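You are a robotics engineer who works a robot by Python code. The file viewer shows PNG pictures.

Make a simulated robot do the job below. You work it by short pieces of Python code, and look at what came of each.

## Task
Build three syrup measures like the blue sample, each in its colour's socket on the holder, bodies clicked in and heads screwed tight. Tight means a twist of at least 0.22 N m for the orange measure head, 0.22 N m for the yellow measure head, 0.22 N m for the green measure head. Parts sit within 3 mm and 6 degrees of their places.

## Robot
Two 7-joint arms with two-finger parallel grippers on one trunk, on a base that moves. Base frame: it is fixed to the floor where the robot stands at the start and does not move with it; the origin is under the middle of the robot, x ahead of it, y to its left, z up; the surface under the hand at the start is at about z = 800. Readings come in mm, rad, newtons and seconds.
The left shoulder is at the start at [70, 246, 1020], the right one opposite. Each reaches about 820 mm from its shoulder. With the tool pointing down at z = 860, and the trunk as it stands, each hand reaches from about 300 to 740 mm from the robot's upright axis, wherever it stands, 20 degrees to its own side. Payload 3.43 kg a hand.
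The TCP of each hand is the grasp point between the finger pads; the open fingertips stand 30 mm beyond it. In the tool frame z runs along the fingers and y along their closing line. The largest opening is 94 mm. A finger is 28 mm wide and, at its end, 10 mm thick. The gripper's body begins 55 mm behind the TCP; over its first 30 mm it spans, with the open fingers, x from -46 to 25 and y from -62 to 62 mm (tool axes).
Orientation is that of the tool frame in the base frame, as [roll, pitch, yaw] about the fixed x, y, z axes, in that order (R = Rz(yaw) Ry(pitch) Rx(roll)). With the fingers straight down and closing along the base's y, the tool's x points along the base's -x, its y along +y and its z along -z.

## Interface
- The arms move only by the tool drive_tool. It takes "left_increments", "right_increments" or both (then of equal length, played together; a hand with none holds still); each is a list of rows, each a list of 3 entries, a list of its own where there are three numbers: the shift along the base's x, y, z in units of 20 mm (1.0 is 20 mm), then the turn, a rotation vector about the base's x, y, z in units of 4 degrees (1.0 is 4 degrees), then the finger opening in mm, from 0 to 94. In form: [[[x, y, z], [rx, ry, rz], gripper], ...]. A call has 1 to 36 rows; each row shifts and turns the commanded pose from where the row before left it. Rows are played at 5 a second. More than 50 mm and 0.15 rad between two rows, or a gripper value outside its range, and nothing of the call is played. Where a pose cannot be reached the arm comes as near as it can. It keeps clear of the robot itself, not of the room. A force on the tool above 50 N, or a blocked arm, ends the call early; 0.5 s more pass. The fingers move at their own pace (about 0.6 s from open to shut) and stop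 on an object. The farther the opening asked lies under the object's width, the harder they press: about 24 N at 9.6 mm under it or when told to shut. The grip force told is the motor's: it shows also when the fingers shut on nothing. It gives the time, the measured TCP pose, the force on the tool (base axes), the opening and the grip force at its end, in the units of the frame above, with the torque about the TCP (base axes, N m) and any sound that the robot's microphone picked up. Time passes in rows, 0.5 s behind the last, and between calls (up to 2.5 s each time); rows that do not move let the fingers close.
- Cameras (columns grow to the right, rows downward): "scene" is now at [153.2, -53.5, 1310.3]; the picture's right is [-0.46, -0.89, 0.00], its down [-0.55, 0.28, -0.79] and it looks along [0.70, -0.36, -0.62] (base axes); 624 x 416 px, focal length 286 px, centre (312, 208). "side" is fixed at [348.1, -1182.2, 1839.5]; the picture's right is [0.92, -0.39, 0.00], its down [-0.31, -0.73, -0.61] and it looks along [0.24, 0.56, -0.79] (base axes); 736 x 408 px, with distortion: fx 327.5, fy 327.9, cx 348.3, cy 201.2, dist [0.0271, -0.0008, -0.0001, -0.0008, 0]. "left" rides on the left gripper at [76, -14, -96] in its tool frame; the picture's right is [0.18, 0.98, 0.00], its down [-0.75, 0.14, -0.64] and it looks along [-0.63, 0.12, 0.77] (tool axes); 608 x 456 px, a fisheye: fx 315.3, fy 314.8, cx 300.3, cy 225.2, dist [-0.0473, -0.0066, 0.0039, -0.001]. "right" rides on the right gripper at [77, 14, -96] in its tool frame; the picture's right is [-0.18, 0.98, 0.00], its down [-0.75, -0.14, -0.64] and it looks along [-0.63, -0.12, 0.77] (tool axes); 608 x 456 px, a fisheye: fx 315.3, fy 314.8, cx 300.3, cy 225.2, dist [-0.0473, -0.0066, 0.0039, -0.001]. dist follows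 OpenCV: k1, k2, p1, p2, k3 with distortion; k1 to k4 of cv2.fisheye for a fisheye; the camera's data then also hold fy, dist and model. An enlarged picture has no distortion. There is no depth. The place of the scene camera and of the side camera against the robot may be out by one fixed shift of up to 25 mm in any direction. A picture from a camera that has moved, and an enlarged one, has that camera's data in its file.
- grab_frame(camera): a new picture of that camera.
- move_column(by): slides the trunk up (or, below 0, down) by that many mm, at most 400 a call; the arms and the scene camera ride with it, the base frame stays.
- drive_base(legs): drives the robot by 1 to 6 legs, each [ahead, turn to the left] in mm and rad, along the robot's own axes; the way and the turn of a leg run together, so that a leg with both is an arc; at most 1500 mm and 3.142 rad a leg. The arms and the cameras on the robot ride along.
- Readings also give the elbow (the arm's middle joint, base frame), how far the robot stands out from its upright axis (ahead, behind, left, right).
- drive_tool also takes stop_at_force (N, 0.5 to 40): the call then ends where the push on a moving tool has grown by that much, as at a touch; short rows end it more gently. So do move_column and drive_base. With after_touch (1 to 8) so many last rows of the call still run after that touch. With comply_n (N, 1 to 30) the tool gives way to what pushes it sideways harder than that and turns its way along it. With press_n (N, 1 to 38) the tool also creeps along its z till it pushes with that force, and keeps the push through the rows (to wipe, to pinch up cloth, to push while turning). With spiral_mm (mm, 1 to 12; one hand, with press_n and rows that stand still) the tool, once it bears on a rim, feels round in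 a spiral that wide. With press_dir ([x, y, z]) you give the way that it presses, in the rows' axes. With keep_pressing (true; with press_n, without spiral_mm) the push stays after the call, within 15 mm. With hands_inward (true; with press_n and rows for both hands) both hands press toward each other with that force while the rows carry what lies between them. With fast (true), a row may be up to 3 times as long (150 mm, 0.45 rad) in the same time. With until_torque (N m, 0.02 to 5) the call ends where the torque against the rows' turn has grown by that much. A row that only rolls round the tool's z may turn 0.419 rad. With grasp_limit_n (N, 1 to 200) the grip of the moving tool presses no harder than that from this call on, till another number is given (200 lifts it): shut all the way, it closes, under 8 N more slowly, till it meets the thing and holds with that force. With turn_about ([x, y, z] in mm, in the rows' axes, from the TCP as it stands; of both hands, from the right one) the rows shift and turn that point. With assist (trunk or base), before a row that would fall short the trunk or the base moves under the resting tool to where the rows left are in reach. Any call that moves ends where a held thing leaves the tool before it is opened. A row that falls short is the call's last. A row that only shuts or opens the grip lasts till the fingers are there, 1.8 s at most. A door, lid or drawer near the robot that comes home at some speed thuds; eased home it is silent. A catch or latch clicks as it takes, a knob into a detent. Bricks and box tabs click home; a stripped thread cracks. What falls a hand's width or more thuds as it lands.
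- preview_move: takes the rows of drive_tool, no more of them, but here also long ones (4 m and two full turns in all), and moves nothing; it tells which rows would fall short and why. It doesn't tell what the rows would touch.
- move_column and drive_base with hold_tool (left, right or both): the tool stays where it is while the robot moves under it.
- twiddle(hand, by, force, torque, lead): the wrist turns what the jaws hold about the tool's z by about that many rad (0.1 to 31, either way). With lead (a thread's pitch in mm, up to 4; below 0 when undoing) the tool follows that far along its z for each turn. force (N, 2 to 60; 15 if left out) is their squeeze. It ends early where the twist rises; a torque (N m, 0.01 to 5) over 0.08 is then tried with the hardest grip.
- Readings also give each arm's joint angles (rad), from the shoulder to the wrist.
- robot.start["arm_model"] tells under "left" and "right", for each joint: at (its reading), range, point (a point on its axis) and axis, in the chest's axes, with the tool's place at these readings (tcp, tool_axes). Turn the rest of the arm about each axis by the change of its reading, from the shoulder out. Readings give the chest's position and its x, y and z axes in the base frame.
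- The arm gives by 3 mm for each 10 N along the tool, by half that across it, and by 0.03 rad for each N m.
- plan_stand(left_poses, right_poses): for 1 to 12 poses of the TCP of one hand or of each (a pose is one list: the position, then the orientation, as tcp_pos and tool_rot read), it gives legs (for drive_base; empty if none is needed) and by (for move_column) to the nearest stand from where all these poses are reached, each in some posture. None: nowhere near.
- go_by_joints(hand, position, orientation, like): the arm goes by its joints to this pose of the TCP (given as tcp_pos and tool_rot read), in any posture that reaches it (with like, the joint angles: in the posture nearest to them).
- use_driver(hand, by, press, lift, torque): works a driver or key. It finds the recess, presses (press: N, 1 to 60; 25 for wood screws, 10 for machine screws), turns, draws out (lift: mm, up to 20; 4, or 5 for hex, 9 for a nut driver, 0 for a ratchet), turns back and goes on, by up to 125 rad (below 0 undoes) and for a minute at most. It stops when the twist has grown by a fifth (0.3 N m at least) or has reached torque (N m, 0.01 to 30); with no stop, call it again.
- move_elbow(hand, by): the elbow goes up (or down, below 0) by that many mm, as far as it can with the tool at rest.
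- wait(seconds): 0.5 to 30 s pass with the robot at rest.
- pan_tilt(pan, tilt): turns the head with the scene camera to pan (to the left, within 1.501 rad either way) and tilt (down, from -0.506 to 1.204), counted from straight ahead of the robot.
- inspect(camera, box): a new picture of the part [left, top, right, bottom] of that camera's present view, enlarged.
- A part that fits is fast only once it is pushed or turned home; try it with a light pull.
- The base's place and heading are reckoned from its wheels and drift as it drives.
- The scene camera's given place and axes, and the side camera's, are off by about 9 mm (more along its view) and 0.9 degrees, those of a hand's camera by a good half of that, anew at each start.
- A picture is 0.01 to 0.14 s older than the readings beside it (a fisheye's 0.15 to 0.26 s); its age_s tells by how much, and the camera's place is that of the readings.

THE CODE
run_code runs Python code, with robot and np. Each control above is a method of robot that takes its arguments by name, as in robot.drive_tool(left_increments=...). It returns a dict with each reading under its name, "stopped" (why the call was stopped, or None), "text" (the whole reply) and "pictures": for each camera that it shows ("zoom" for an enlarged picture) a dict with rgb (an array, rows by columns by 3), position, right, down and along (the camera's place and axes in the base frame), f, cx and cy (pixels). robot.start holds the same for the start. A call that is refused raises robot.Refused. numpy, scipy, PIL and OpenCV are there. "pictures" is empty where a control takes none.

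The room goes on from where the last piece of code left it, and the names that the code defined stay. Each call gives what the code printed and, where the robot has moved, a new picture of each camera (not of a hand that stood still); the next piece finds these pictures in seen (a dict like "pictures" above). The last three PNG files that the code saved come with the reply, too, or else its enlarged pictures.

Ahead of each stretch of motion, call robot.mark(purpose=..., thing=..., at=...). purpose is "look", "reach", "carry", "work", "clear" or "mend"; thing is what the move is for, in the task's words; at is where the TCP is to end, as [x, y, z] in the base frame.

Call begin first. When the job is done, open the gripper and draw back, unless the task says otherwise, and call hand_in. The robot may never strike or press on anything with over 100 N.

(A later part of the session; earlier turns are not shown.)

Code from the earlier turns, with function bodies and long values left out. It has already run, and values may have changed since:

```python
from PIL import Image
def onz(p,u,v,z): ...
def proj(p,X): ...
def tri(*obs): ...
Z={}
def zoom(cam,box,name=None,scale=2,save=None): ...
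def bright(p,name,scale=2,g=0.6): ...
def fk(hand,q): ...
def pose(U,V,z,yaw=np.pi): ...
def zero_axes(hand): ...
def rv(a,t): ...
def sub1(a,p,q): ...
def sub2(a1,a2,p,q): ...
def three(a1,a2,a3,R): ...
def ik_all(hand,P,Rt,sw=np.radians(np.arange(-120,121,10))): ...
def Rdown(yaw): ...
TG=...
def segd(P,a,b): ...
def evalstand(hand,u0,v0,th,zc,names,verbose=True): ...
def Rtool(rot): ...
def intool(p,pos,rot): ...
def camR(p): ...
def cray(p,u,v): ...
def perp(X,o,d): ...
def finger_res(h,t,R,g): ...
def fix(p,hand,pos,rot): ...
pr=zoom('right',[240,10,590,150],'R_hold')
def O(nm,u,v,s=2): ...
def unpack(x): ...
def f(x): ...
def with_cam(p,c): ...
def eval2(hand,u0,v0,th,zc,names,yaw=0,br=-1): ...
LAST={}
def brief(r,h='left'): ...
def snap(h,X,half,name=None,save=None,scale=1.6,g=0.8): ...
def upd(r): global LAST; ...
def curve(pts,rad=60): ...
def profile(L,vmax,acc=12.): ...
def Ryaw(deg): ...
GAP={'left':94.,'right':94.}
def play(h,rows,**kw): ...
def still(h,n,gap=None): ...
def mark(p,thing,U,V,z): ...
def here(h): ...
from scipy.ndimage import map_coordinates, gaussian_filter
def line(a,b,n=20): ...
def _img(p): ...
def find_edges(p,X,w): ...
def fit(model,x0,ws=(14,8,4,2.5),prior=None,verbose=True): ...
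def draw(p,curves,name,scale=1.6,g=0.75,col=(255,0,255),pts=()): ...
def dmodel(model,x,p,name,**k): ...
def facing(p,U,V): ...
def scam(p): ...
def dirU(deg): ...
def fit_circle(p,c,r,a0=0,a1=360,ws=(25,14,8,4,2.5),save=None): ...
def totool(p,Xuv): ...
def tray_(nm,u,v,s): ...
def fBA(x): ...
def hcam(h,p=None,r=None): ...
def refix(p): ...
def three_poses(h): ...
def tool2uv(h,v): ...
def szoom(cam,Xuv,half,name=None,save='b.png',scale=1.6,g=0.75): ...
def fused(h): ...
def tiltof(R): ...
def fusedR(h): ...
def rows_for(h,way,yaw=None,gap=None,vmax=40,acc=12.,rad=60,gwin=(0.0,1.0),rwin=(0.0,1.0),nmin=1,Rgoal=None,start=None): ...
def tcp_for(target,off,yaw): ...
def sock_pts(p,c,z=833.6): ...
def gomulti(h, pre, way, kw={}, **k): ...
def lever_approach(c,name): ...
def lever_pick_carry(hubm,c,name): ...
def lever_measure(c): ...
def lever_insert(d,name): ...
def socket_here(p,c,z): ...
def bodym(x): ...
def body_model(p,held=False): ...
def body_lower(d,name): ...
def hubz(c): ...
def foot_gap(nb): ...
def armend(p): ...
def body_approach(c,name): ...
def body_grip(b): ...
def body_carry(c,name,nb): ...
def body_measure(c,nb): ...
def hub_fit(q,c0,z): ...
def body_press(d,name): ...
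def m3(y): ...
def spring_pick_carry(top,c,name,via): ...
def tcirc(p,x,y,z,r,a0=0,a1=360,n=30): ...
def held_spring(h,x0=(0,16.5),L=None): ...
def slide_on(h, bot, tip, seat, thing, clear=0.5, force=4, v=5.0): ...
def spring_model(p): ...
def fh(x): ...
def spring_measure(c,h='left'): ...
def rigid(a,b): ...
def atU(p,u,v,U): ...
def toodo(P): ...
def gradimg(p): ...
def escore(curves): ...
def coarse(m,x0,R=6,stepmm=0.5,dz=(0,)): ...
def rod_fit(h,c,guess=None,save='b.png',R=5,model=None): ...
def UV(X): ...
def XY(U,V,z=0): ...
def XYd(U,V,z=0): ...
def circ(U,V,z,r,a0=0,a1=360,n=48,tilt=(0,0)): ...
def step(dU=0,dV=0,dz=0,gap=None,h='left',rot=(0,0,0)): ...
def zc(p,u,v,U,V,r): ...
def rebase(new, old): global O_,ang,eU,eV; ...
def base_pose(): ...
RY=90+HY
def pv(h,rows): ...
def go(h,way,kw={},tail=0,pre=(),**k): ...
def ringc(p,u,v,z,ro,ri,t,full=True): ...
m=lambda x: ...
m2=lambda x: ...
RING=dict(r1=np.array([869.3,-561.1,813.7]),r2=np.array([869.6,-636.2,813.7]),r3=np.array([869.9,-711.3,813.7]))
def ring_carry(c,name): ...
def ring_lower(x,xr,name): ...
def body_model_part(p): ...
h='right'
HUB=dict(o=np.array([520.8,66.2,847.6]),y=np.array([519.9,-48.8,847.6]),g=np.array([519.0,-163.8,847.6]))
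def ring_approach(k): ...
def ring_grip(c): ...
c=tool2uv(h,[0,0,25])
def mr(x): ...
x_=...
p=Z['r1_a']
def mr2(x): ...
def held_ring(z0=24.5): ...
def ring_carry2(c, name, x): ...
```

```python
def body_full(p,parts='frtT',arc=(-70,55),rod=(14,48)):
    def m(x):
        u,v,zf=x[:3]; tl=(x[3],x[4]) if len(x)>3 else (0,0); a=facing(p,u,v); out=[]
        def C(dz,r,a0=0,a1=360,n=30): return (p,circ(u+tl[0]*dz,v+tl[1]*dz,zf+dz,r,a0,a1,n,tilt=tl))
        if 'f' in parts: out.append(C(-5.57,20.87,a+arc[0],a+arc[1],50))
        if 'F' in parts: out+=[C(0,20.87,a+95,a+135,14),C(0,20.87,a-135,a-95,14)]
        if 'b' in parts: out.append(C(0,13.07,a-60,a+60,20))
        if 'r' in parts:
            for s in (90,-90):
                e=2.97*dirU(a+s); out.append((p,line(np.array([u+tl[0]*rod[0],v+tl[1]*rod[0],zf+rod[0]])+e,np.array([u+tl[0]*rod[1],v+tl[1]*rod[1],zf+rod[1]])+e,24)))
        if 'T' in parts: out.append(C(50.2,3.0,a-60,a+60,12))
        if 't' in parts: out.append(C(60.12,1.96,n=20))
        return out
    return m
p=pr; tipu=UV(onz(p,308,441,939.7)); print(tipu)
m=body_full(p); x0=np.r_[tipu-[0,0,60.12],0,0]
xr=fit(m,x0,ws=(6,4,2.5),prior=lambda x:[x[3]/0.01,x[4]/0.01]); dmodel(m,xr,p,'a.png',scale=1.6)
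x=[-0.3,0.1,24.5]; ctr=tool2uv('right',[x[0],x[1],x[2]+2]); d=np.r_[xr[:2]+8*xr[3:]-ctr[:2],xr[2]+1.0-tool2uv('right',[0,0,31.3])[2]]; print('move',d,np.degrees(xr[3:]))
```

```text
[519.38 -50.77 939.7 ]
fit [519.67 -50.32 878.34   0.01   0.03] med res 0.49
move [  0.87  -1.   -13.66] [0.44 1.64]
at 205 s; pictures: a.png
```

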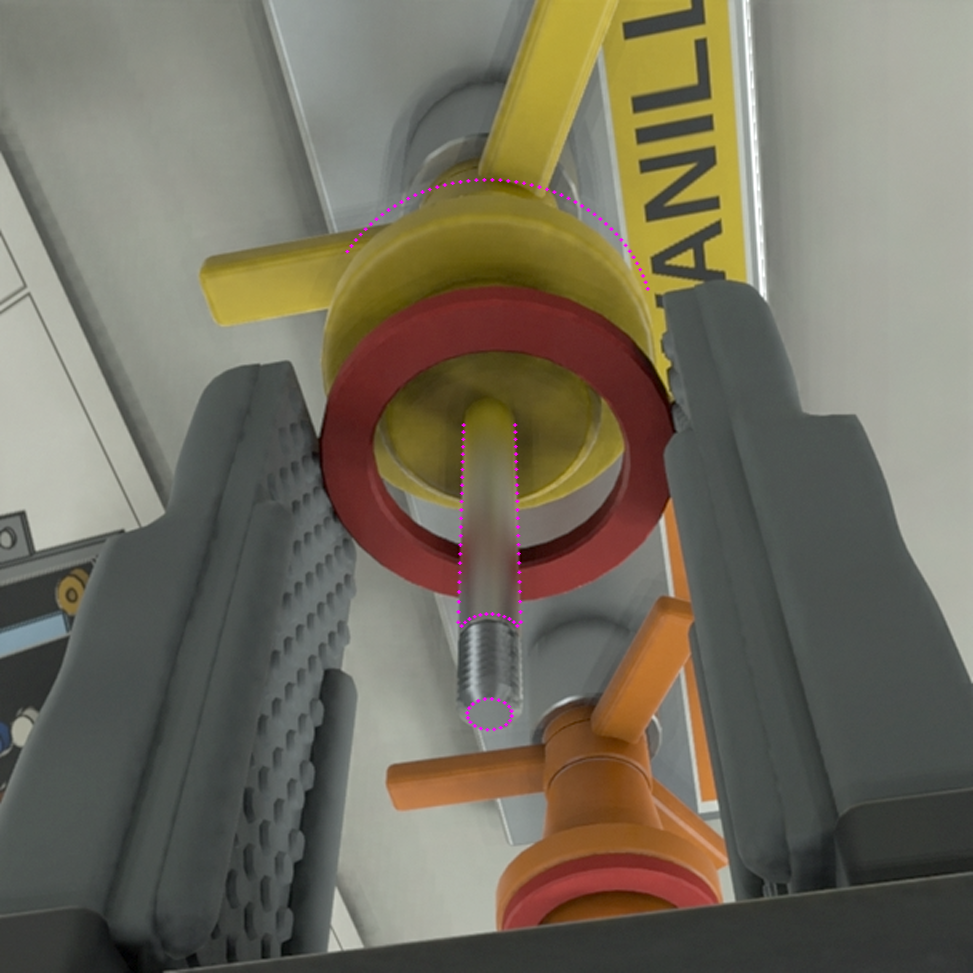

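```python
def body_full(p,arcs=((-72,-32),(35,62)),far=((140,168),(-168,-140)),rod=(14,48),tip=True,boss=False,thread=True):
    def m(x):
        u,v,zf=x[:3]; tl=(x[3],x[4]) if len(x)>3 else (0,0); a=facing(p,u,v); out=[]
        def C(dz,r,a0=0,a1=360,n=30): return (p,circ(u+tl[0]*dz,v+tl[1]*dz,zf+dz,r,a0,a1,n,tilt=tl))
        out+=[C(-5.57,20.87,a+a0,a+a1,int((a1-a0)/2)) for a0,a1 in arcs]
        out+=[C(0,20.87,a+a0,a+a1,int((a1-a0)/2)) for a0,a1 in far]
        if boss: out.append(C(0,13.07,a-60,a+60,20))
        if rod:
            for s in (90,-90):
                e=2.97*dirU(a+s); out.append((p,line(np.array([u+tl[0]*rod[0],v+tl[1]*rod[0],zf+rod[0]])+e,np.array([u+tl[0]*rod[1],v+tl[1]*rod[1],zf+rod[1]])+e,16)))
        if thread: out.append(C(50.2,3.0,a-60,a+60,10))
        if tip: out.append(C(60.12,1.96,n=16))
        return out
    return m
def chroma(p):
    a=p['rgb'].astype(float)+4; s=a.sum(-1,keepdims=True); ch=(a/s-1/3)*170
    q=dict(p); q.pop('_g',None); lum=np.sqrt(s[...,0]/3)*7
    q['_sm']=[gaussian_filter(c,1.0) for c in (ch[...,0]-ch[...,2],ch[...,1]*1.7,lum)]; return q
def search(m,x0,R=3,Rz=2.4,st=0.4):
    best=(-1,None)
    for z in np.arange(-Rz,Rz+.01,1.2):
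        for du in np.arange(-R,R+.01,st):
            for dv in np.arange(-R,R+.01,st):
                x=np.array(x0,float)+[du,dv,z]; s=escore(m(x))
                if s>best[0]: best=(s,x)
    return best[1]
pc=chroma(p); m=body_full(pc); b=search(m,[519.6,-49,879.6],R=2); print(b)
xr=fit(m,np.r_[b,0,0],ws=(6,4,2.5),prior=lambda x:[x[3]/0.01,x[4]/0.01]); dmodel(m,xr,pc,'a.png',scale=1.6)
d=np.r_[xr[:2]+8*xr[3:]-ctr[:2],xr[2]+1.0-tool2uv('right',[0,0,31.3])[2]]; print('move',d,np.degrees(xr[3:]))
```

```text
[520.  -48.6 878.4]
fit [520.1  -48.52 878.19   0.     0.01] med res 0.27
move [  1.26   0.64 -13.81] [0.13 0.5 ]
at 205 s; pictures: a.png
```

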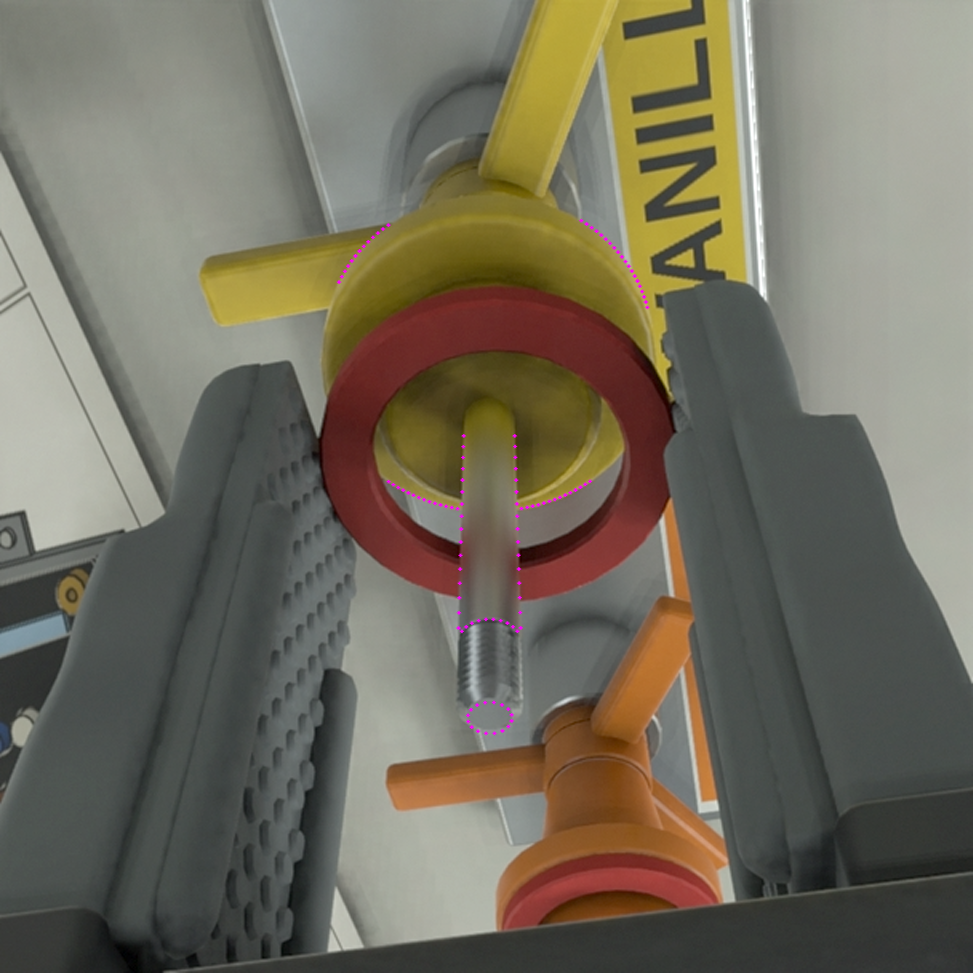

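```python
def ring_down(d,name,yawrel=0):
    h='right'; P=here(h); mark('carry',name,*(P+d)); rest=-d[2]-4.5
    rows=[step(d[0]*.6,d[1]*.6,-1.5,h=h,rot=(0,0,yawrel/2)),step(d[0]*.4,d[1]*.4,-3,h=h,rot=(0,0,yawrel/2))]+[step(0,0,-rest/4,h=h)]*4
    r=play(h,rows,stop_at_force=4); print('went',here(h)-P,'planned',d)
    p=snap(h,XY(*tool2uv(h,[0,0,28])),32); i1=draw(p,[],None,1.0)
    if r['stopped'] and here(h)[2]-P[2]>d[2]+4:
        Image.fromarray(i1).save('a.png'); return False
    mark('clear',name,*(here(h)+[0,0,70]))
    play(h,still(h,2,54)); p=snap(h,XY(*tool2uv(h,[0,0,28])),32)
    Image.fromarray(np.hstack([i1,draw(p,[],None,1.0)])).save('a.png'); return True
ring_down(d,'red ring onto the yellow body',4)
szoom('side',HUB['y']+[0,0,35],40,save='c.png',scale=1.1);
```

```text
stopped: stopped in row 6 (right hand): the force on the tool changed by as much as was asked; the commanded pose now lies on the row's line, as far along as the tool got | t 206.3 | UV [519.72 -48.12 916.8 ] rot [3.138, -0.003, -1.831] F [0.1, -0.7, 0.8] T [-0.01, 0.0, -0.02] gap 39.5 grip 10.2 q [1.841, 0.749, 1.176, 1.522, 1.288, 1.651, 2.951] chest 1114.2
    ["right joints allow a turn about the tool's z of: [0.0, -5.934]", 'stops so far: 2', "stopped in row 6 (right hand): the force on the tool changed by as much as was asked; the commanded pose now lies on the row's line, as far along as the tool got"]
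went [ 0.68  1.16 -7.5 ] planned [  1.26   0.64 -13.81]
at 206 s; pictures: scene, right, side, a.png, c.png
```

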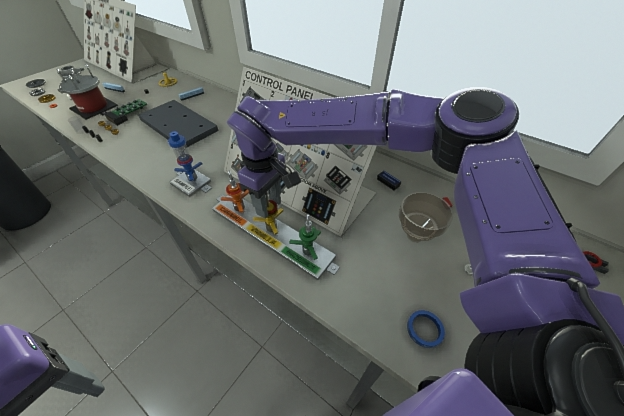

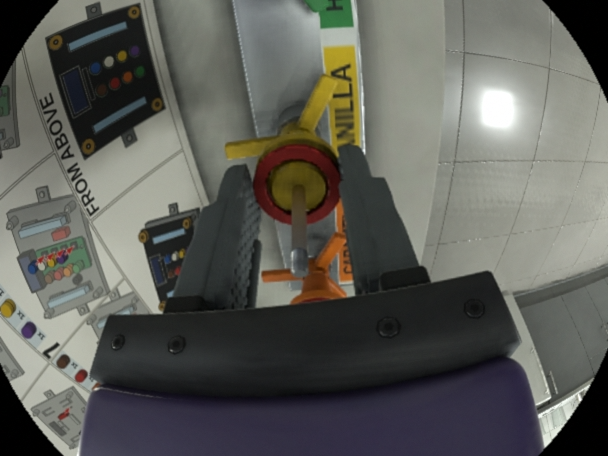

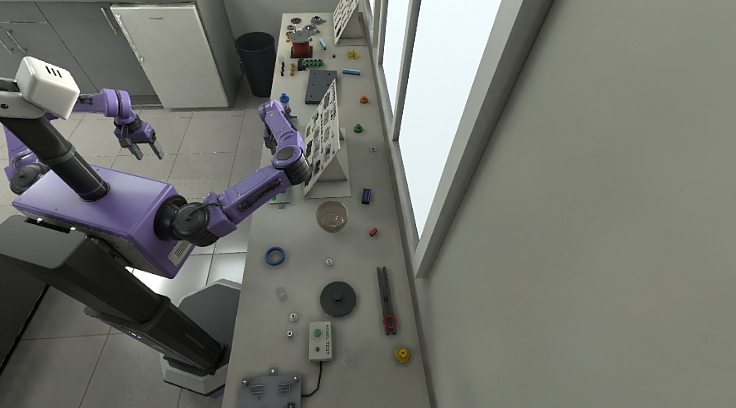

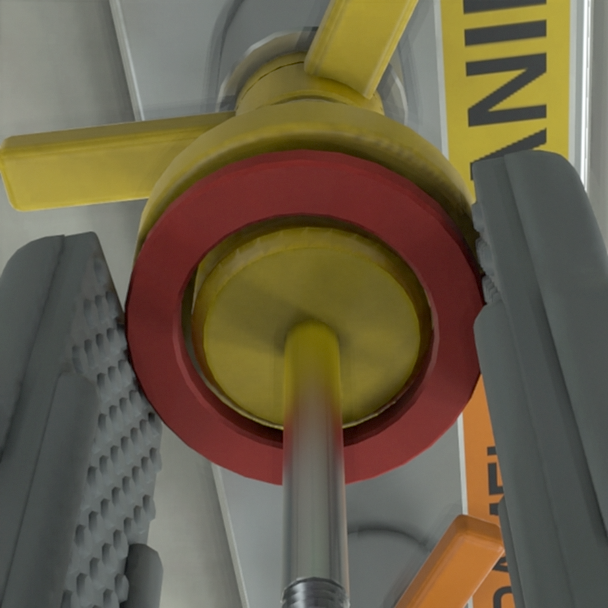

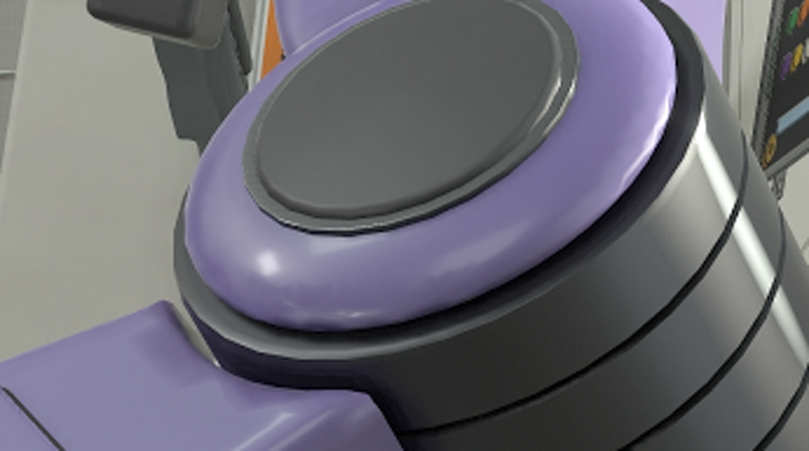

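```python
p=snap(h,XY(*tool2uv(h,[0,0,14])),42); pc=chroma(p)
def mring(x):
    def T(r,dz,a0,a1,n=24):
        t=np.radians(np.linspace(a0,a1,n)); Q=np.stack([x[0]+r*np.cos(t)-x[3]*dz,x[1]+r*np.sin(t),x[2]+dz+x[3]*r*np.cos(t)],1); return (pc,pc['tcp']+Q@Rtool(pc['rot']).T)
    return [T(20.03,3.0,-70,55,40),T(13.97,0.3,-70,92,40),T(13.97,3.0,110,165,16),T(13.97,3.0,215,272,16),T(20.03,0.3,125,170,16),T(20.03,0.3,205,265,16)]
xg=fit(mring,[-0.3,0.1,24.5,0.05],ws=(14,8,4,2.5),prior=lambda x:[(x[0]+0.3)/0.1,(x[2]-24.5)/0.3]); print('tilt',np.degrees(xg[3]))
m=body_full(pc,arcs=((-65,-32),(30,55)),far=()); b=search(m,[520,-48.6,879],R=2.5); 
xr=fit(m,np.r_[b,0,0],ws=(6,4,2.5),prior=lambda x:[x[3]/0.01,x[4]/0.01])
print('flange in tool',totool(pc,xr[:3]),'boss top',totool(pc,xr[:3]+10*np.r_[xr[3:],1]),np.degrees(xr[3:]))
draw(pc,[X for q,X in m(xr)+mring(xg)],'a.png');
for P,R in fused('right'): print(UV(P),tiltof(R))
```

```text
fit [-0.4   0.01 24.59  0.11] med res 0.35
tilt 6.322690188637378
fit [519.06 -47.1  881.75   0.    -0.  ] med res 0.35
flange in tool [-1.17  0.48 35.05] boss top [-1.13  0.5  25.05] [ 0.1 -0. ]
[519.72 -48.12 916.8 ] [-0.2  -0.18 92.92]
[519.82 -48.46 917.74] [-0.26 -0.3  92.94]
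[520.25 -48.76 916.44] [-0.1  -0.23 92.87]
at 206 s; pictures: a.png
```

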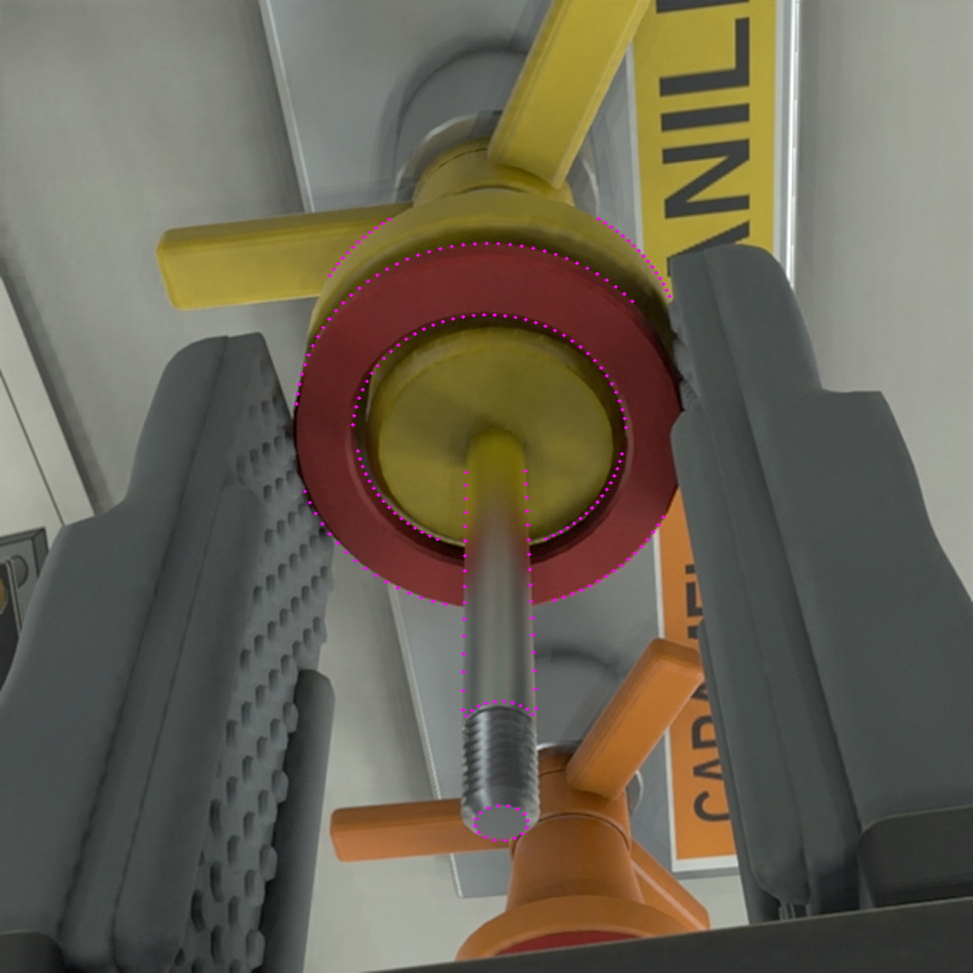

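```python
import inspect as _ins
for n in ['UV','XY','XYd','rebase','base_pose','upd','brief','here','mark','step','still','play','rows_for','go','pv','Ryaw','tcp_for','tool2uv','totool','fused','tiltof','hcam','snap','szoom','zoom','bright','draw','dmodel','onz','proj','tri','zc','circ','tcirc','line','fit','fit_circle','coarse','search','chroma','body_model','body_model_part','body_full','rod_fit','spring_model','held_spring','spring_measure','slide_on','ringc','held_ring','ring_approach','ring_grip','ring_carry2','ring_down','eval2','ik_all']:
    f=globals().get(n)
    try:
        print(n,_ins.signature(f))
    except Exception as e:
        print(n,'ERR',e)
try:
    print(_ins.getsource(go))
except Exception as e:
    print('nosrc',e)
print(here('right'),GAP)
```

```text
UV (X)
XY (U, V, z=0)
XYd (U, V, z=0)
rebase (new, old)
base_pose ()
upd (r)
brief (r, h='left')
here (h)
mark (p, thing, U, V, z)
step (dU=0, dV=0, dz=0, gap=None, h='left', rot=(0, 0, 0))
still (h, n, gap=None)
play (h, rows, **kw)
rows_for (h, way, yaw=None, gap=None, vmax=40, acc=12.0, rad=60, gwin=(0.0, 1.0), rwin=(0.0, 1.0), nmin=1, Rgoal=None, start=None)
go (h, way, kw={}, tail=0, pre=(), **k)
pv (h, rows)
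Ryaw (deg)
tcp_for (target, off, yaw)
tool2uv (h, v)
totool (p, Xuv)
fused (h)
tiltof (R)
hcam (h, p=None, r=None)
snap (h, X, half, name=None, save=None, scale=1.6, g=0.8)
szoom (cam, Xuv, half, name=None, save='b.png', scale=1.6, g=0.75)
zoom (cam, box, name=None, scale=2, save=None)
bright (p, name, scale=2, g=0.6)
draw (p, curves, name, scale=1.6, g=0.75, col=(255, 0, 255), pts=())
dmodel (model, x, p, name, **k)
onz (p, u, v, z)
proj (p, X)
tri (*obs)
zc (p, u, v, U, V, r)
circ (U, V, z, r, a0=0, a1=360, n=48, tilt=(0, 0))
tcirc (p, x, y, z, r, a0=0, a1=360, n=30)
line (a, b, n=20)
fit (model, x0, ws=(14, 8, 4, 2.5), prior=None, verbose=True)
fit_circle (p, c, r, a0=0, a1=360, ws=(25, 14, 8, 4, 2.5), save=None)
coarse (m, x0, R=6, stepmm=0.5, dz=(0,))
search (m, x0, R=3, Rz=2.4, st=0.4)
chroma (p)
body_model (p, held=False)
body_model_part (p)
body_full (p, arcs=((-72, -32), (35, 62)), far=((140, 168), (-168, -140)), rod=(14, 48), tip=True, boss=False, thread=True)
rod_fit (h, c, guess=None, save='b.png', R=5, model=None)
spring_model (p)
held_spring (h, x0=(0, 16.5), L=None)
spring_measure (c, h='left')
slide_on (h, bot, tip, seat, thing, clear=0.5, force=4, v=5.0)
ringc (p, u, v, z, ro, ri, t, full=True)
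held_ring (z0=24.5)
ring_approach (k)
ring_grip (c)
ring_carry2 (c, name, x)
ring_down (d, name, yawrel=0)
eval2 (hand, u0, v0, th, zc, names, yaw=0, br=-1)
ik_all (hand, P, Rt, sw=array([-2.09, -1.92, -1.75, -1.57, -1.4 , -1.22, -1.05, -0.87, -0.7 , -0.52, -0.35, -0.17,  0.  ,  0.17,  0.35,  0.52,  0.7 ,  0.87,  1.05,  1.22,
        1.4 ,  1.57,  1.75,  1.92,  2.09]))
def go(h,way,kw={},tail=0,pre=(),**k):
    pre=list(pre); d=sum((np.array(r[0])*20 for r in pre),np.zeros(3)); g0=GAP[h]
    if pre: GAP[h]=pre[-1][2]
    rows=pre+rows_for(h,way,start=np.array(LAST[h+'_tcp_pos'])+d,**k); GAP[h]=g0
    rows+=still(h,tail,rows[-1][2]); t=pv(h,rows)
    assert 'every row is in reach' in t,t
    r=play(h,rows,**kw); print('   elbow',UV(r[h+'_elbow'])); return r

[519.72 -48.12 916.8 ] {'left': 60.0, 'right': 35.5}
at 206 s; pictures: none, as the robot has not moved
```

```python
h='right'
p=snap(h,XY(*tool2uv(h,[0,0,28])),34,save='a.png')
brief(LAST,'right')
c=robot.grab_frame(camera='scene')['pictures']['scene']; bright(c,'b.png',2,0.8)
print(RING, TG)
```

```text
stopped: stopped in row 6 (right hand): the force on the tool changed by as much as was asked; the commanded pose now lies on the row's line, as far along as the tool got | t 206.3 | UV [519.72 -48.12 916.8 ] rot [3.138, -0.003, -1.831] F [0.1, -0.7, 0.8] T [-0.01, 0.0, -0.02] gap 39.5 grip 10.2 q [1.841, 0.749, 1.176, 1.522, 1.288, 1.651, 2.951] chest 1114.2
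{'r1': array([ 869.3, -561.1,  813.7]), 'r2': array([ 869.6, -636.2,  813.7]), 'r3': array([ 869.9, -711.3,  813.7])} {'so': (518, 72, 915), 'sy': (517, -43, 915), 'sg': (515, -158, 915), 'soH': (518, 72, 985), 'sgH': (515, -158, 1030), 'ly': (727, 452, 850), 'lg': (744, 651, 850), 'bo': (628, 465, 870), 'by': (647, 667, 870), 'sp3': (757, 315, 835), 'sp2': (862, 510, 835), 'oh': (898, 442, 835), 'gh': (838, 205, 835), 'p3': (895, 60, 833), 't3': (445, 812, 860), 'p1': (690, -481, 836), 't1': (542, -598, 860), 'p2': (579, -663, 836), 'sp1': (568, -705, 840), 't2': (741, -794, 860), 'yh': (902, -795, 835), 'r1': (876, -551, 845), 'r2': (875, -628, 843), 'r3': (878, -701, 845), 'soM': (517, 77, 920), 'lgH': (744, 651, 980), 'byH': (647, 667, 1000), 'sp2H': (862, 510, 950), 'syH': (517, -43, 1030), 't1H': (542, -598, 950), 'yhH': (902, -795, 900)}
at 206 s; pictures: a.png, b.png
```

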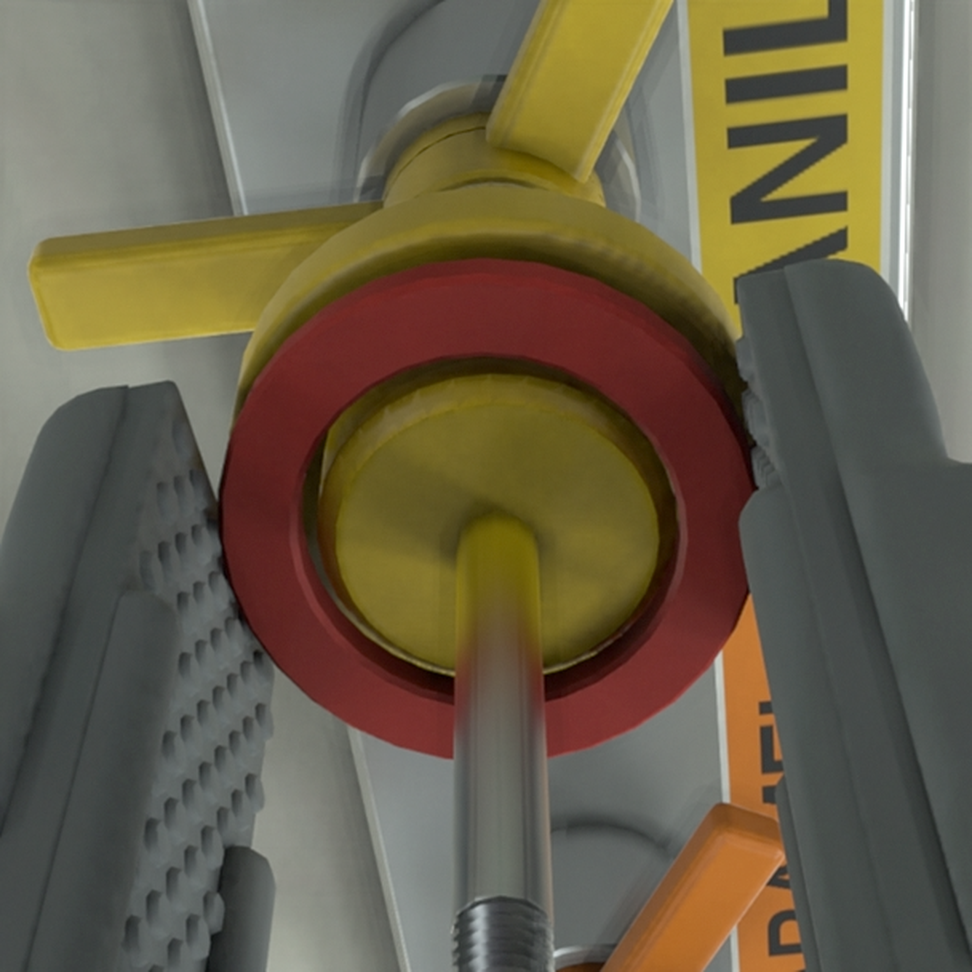

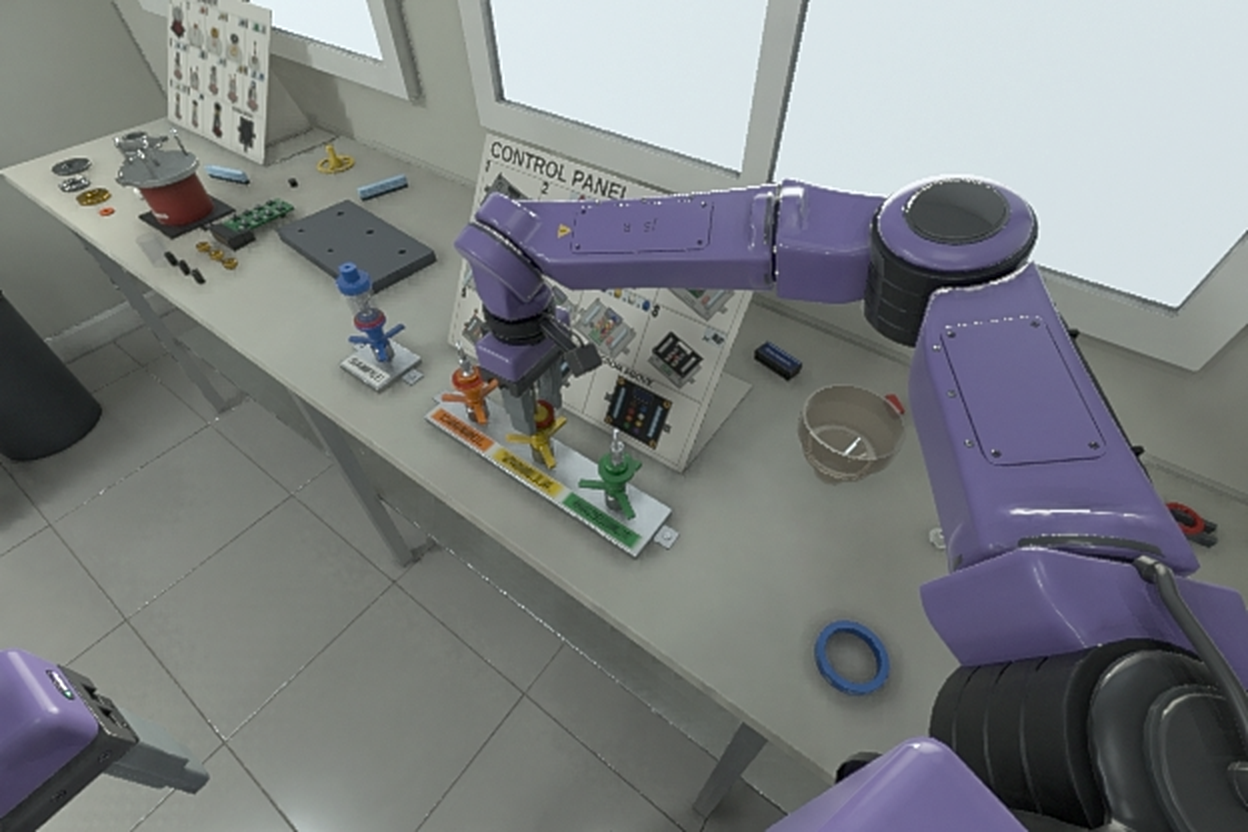

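```python
h='right'; P=here(h)
mark('carry','red ring',*(P+[-0.5,0.9,-3]))
r=play(h,[step(-0.5,0.9,0,h=h),step(0,0,-1,h=h),step(0,0,-1,h=h),step(0,0,-1,h=h)],stop_at_force=5)
print('went',here(h)-P)
p=snap(h,XY(*tool2uv(h,[0,0,28])),34,save='a.png',scale=1.2)
```

```text
stopped: None | t 207.7 | UV [520.23 -48.38 913.8 ] rot [3.138, -0.003, -1.831] F [0.4, 0.2, -0.8] T [0.02, 0.01, 0.02] gap 39.5 grip 9.1 q [1.834, 0.745, 1.176, 1.517, 1.288, 1.644, 2.951] chest 1114.3
    ["right joints allow a turn about the tool's z of: [0.0, -5.934]", 'stops so far: 2']
went [ 0.5  -0.26 -3.  ]
at 208 s; pictures: scene, right, side, a.png
```

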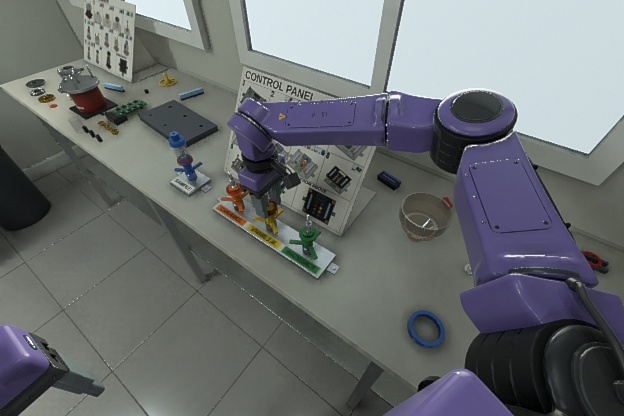

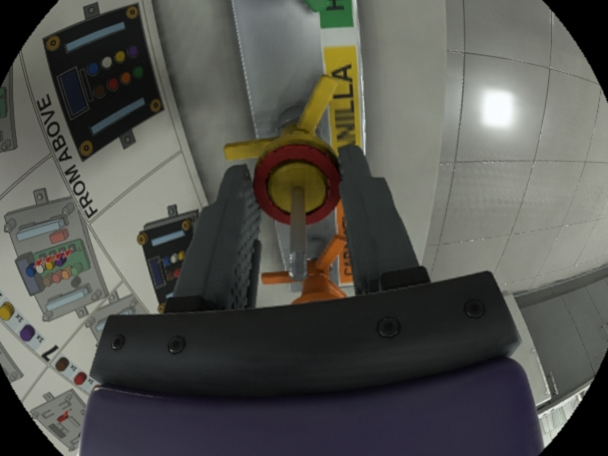

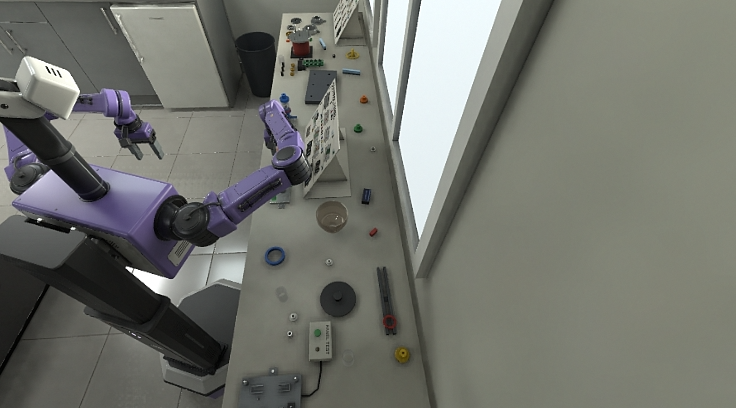

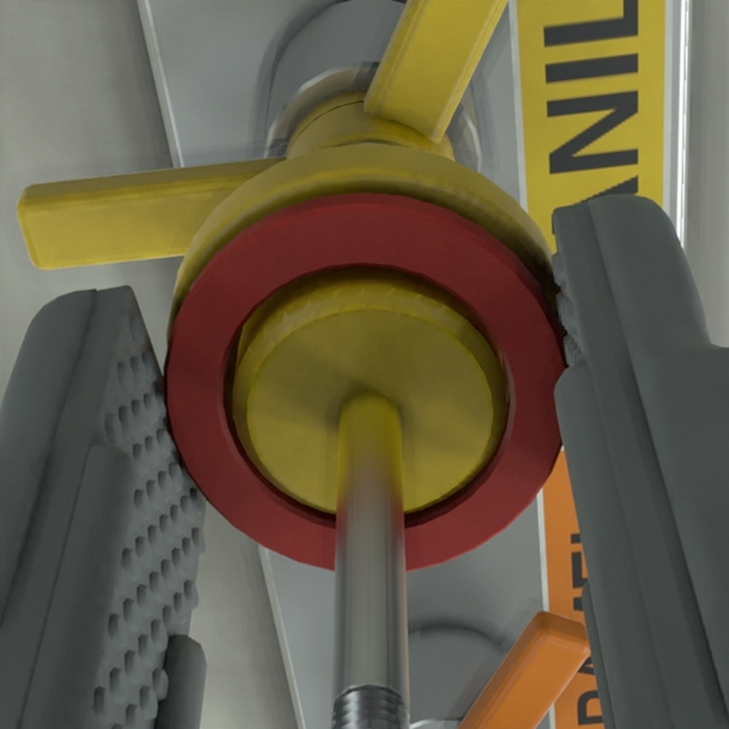

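```python
p=snap(h,XY(*tool2uv(h,[0,0,28])),30)
def mring(x):
    def T(r,dz,a0,a1,n=24):
        t=np.radians(np.linspace(a0,a1,n)); Q=np.stack([x[0]+r*np.cos(t),x[1]+r*np.sin(t),x[2]+dz+x[3]*r*np.cos(t)],1); return (p,p['tcp']+Q@Rtool(p['rot']).T)
    return [T(20.03,3.0,-70,55,40),T(13.97,0.3,-70,92,40),T(20.03,0.3,125,170,20),T(20.03,0.3,200,265,20)]
pc=chroma(p)
best=None
for tl in (0,0.1,0.2,0.3):
    x=fit(mring,[-0.4,0,24.6,tl],ws=(25,14,8,4,2.5)); 
dmodel(mring,x,p,'a.png',scale=1.4)
mb=lambda x:[(p,tcirc(p,x[0],x[1],x[2],11.3,-100,100,40))]
```

```text
fit [-0.7   0.09 24.82  0.11] med res 0.57
fit [-0.7   0.09 24.82  0.11] med res 0.57
fit [-0.7   0.09 24.82  0.11] med res 0.57
fit [-0.7   0.09 24.82  0.11] med res 0.57
at 208 s; pictures: a.png
```

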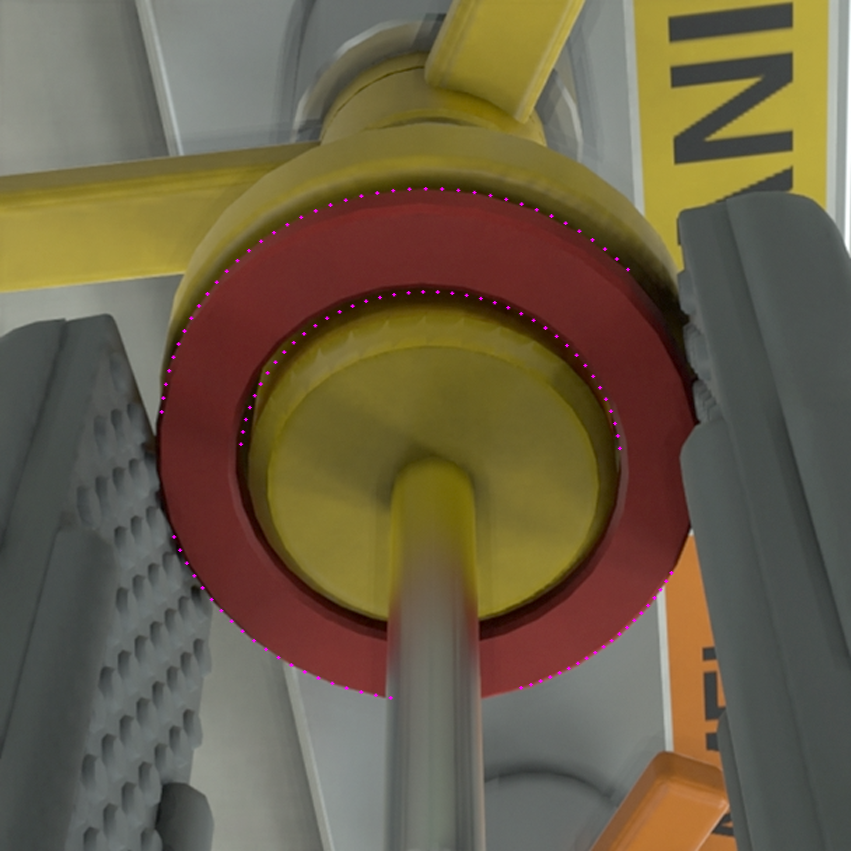

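```python
mark('clear','red ring',*(here(h)+[0,0,70]))
play(h,still(h,2,54)); p=snap(h,XY(*tool2uv(h,[0,0,28])),32,save='a.png',scale=1.2)
x=fit(mring,[-0.4,0,28,0],ws=(25,14,8,4,2.5))
```

```text
stopped: None | t 208.4 | UV [519.91 -48.69 912.2 ] rot [3.138, -0.003, -1.831] F [-0.3, -0.4, 0.1] T [0.02, 0.01, 0.0] gap 54.6 grip 0.0 q [1.833, 0.745, 1.176, 1.517, 1.288, 1.644, 2.953] chest 1114.3
    ["right joints allow a turn about the tool's z of: [0.0, -5.934]", 'stops so far: 2']
fit [-1.23  0.9  28.94  0.01] med res 0.34
at 208 s; pictures: scene, right, side, a.png
```

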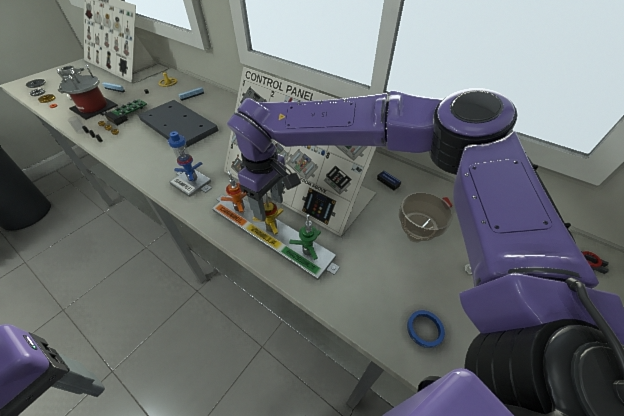

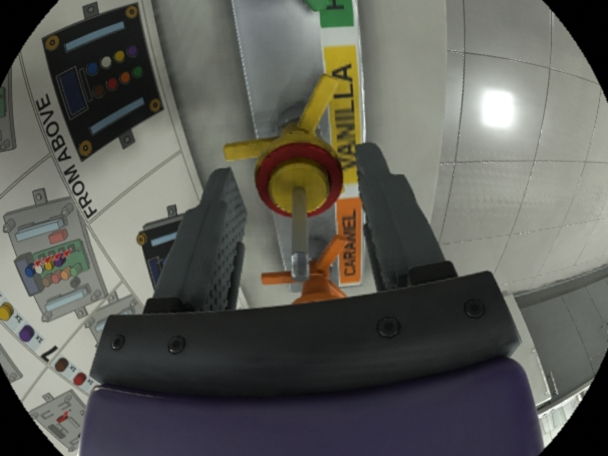

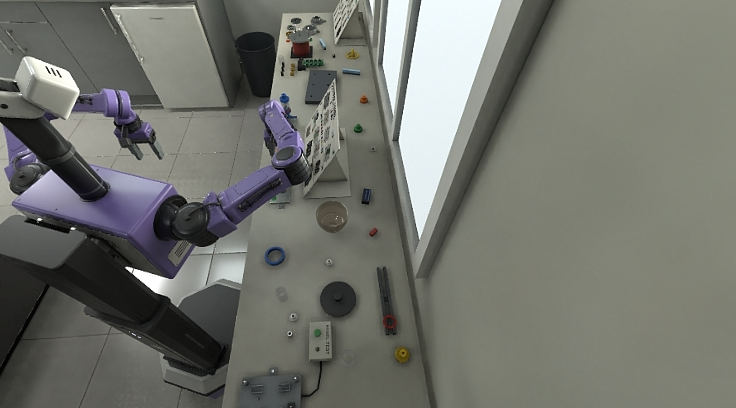

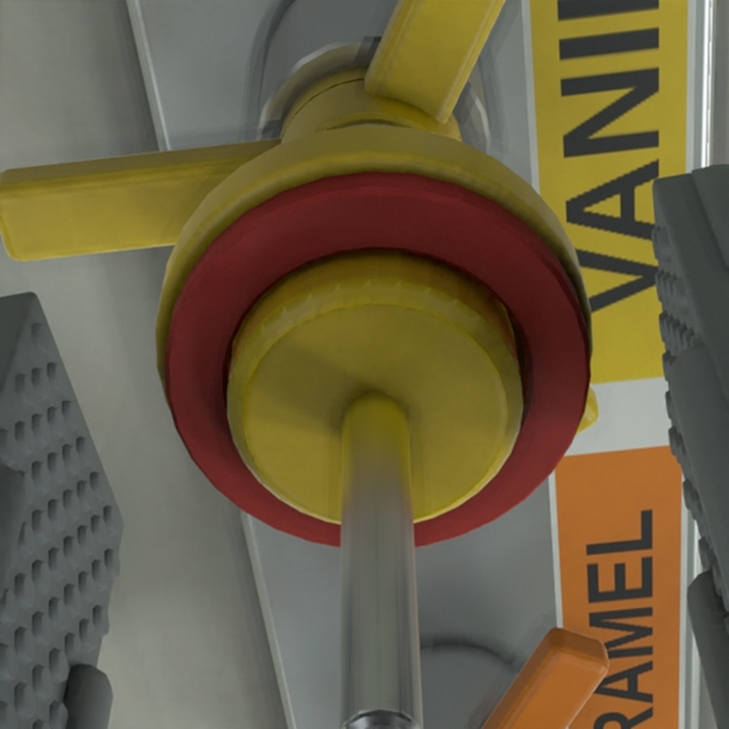

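```python
x3=ring_approach('r3'); print(x3)
```

```text
stopped: None | t 213.7 | UV [ 868.97 -710.62  877.1 ] rot [-3.139, 0.002, -1.895] F [-0.4, -0.4, -0.1] T [0.03, 0.01, 0.01] gap 54.6 grip 0.1 q [2.0, 2.279, 1.445, 1.236, 0.553, 2.053, 1.065] chest 1114.6
    ["right joints allow a turn about the tool's z of: [2.793, -4.189]", 'stops so far: 2']
   elbow [ 536.08 -741.6  1045.2 ]
fit [ 869.39 -711.08  813.73] med res 0.16
[ 869.39 -711.08  813.73]
at 214 s; pictures: scene, right, side, a.png
```

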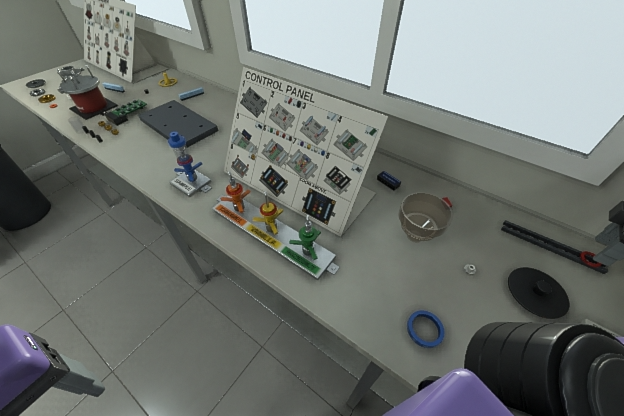

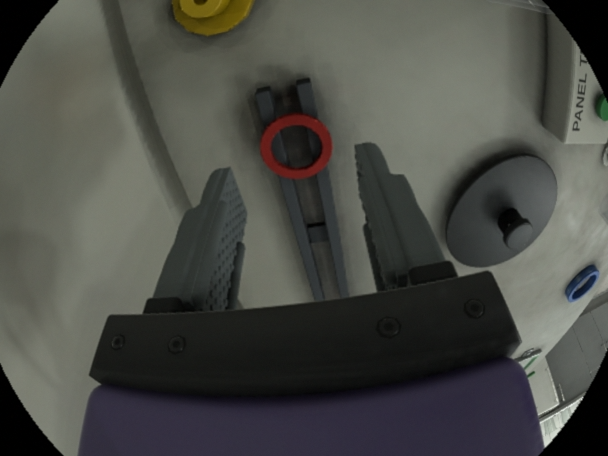

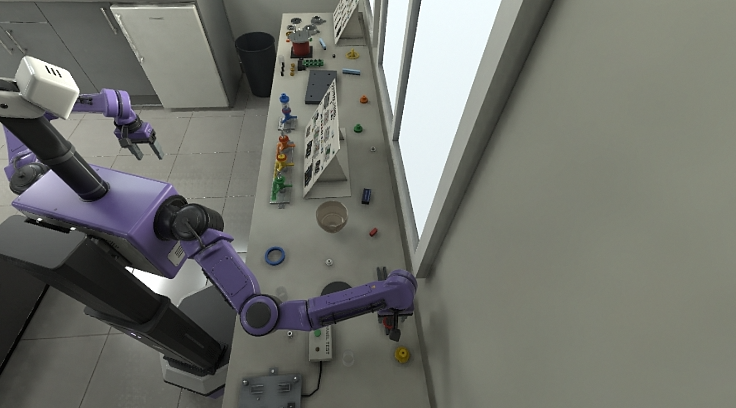

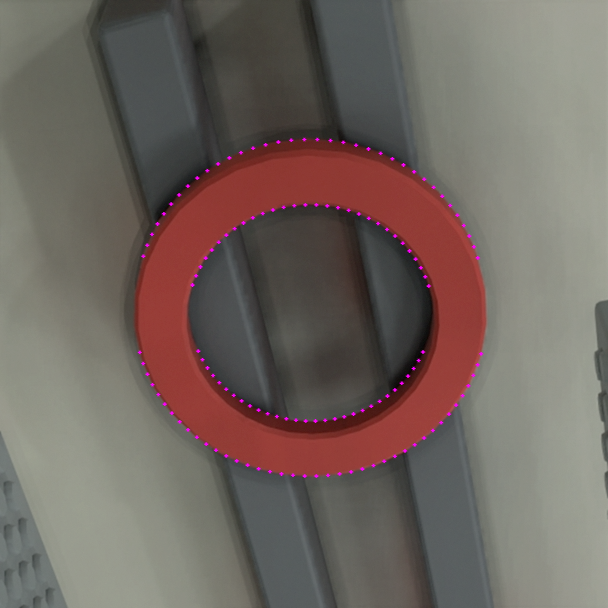

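```python
Z['r3view']=hcam('right',robot.grab_frame(camera='right')['pictures']['right'])
Z['yh_a']=snap('right',XY(902,-795,812),40,save='b.png',scale=1.0)
xr3=ring_grip(x3); print(xr3)
```

```text
stopped: None | t 216.0 | UV [ 869.75 -711.74  840.8 ] rot [-3.141, 0.002, -1.893] F [0.0, -0.1, 0.5] T [0.0, -0.01, 0.03] gap 39.7 grip 8.6 q [2.086, 2.292, 1.353, 1.199, 0.552, 1.972, 1.086] chest 1114.6
    ["right joints allow a turn about the tool's z of: [2.618, -4.189]", 'stops so far: 2']
fit [ 0.28 -0.19 22.52  0.01] med res 1.09
[ 0.28 -0.19 22.52  0.01]
at 216 s; pictures: scene, right, side, b.png, a.png
```

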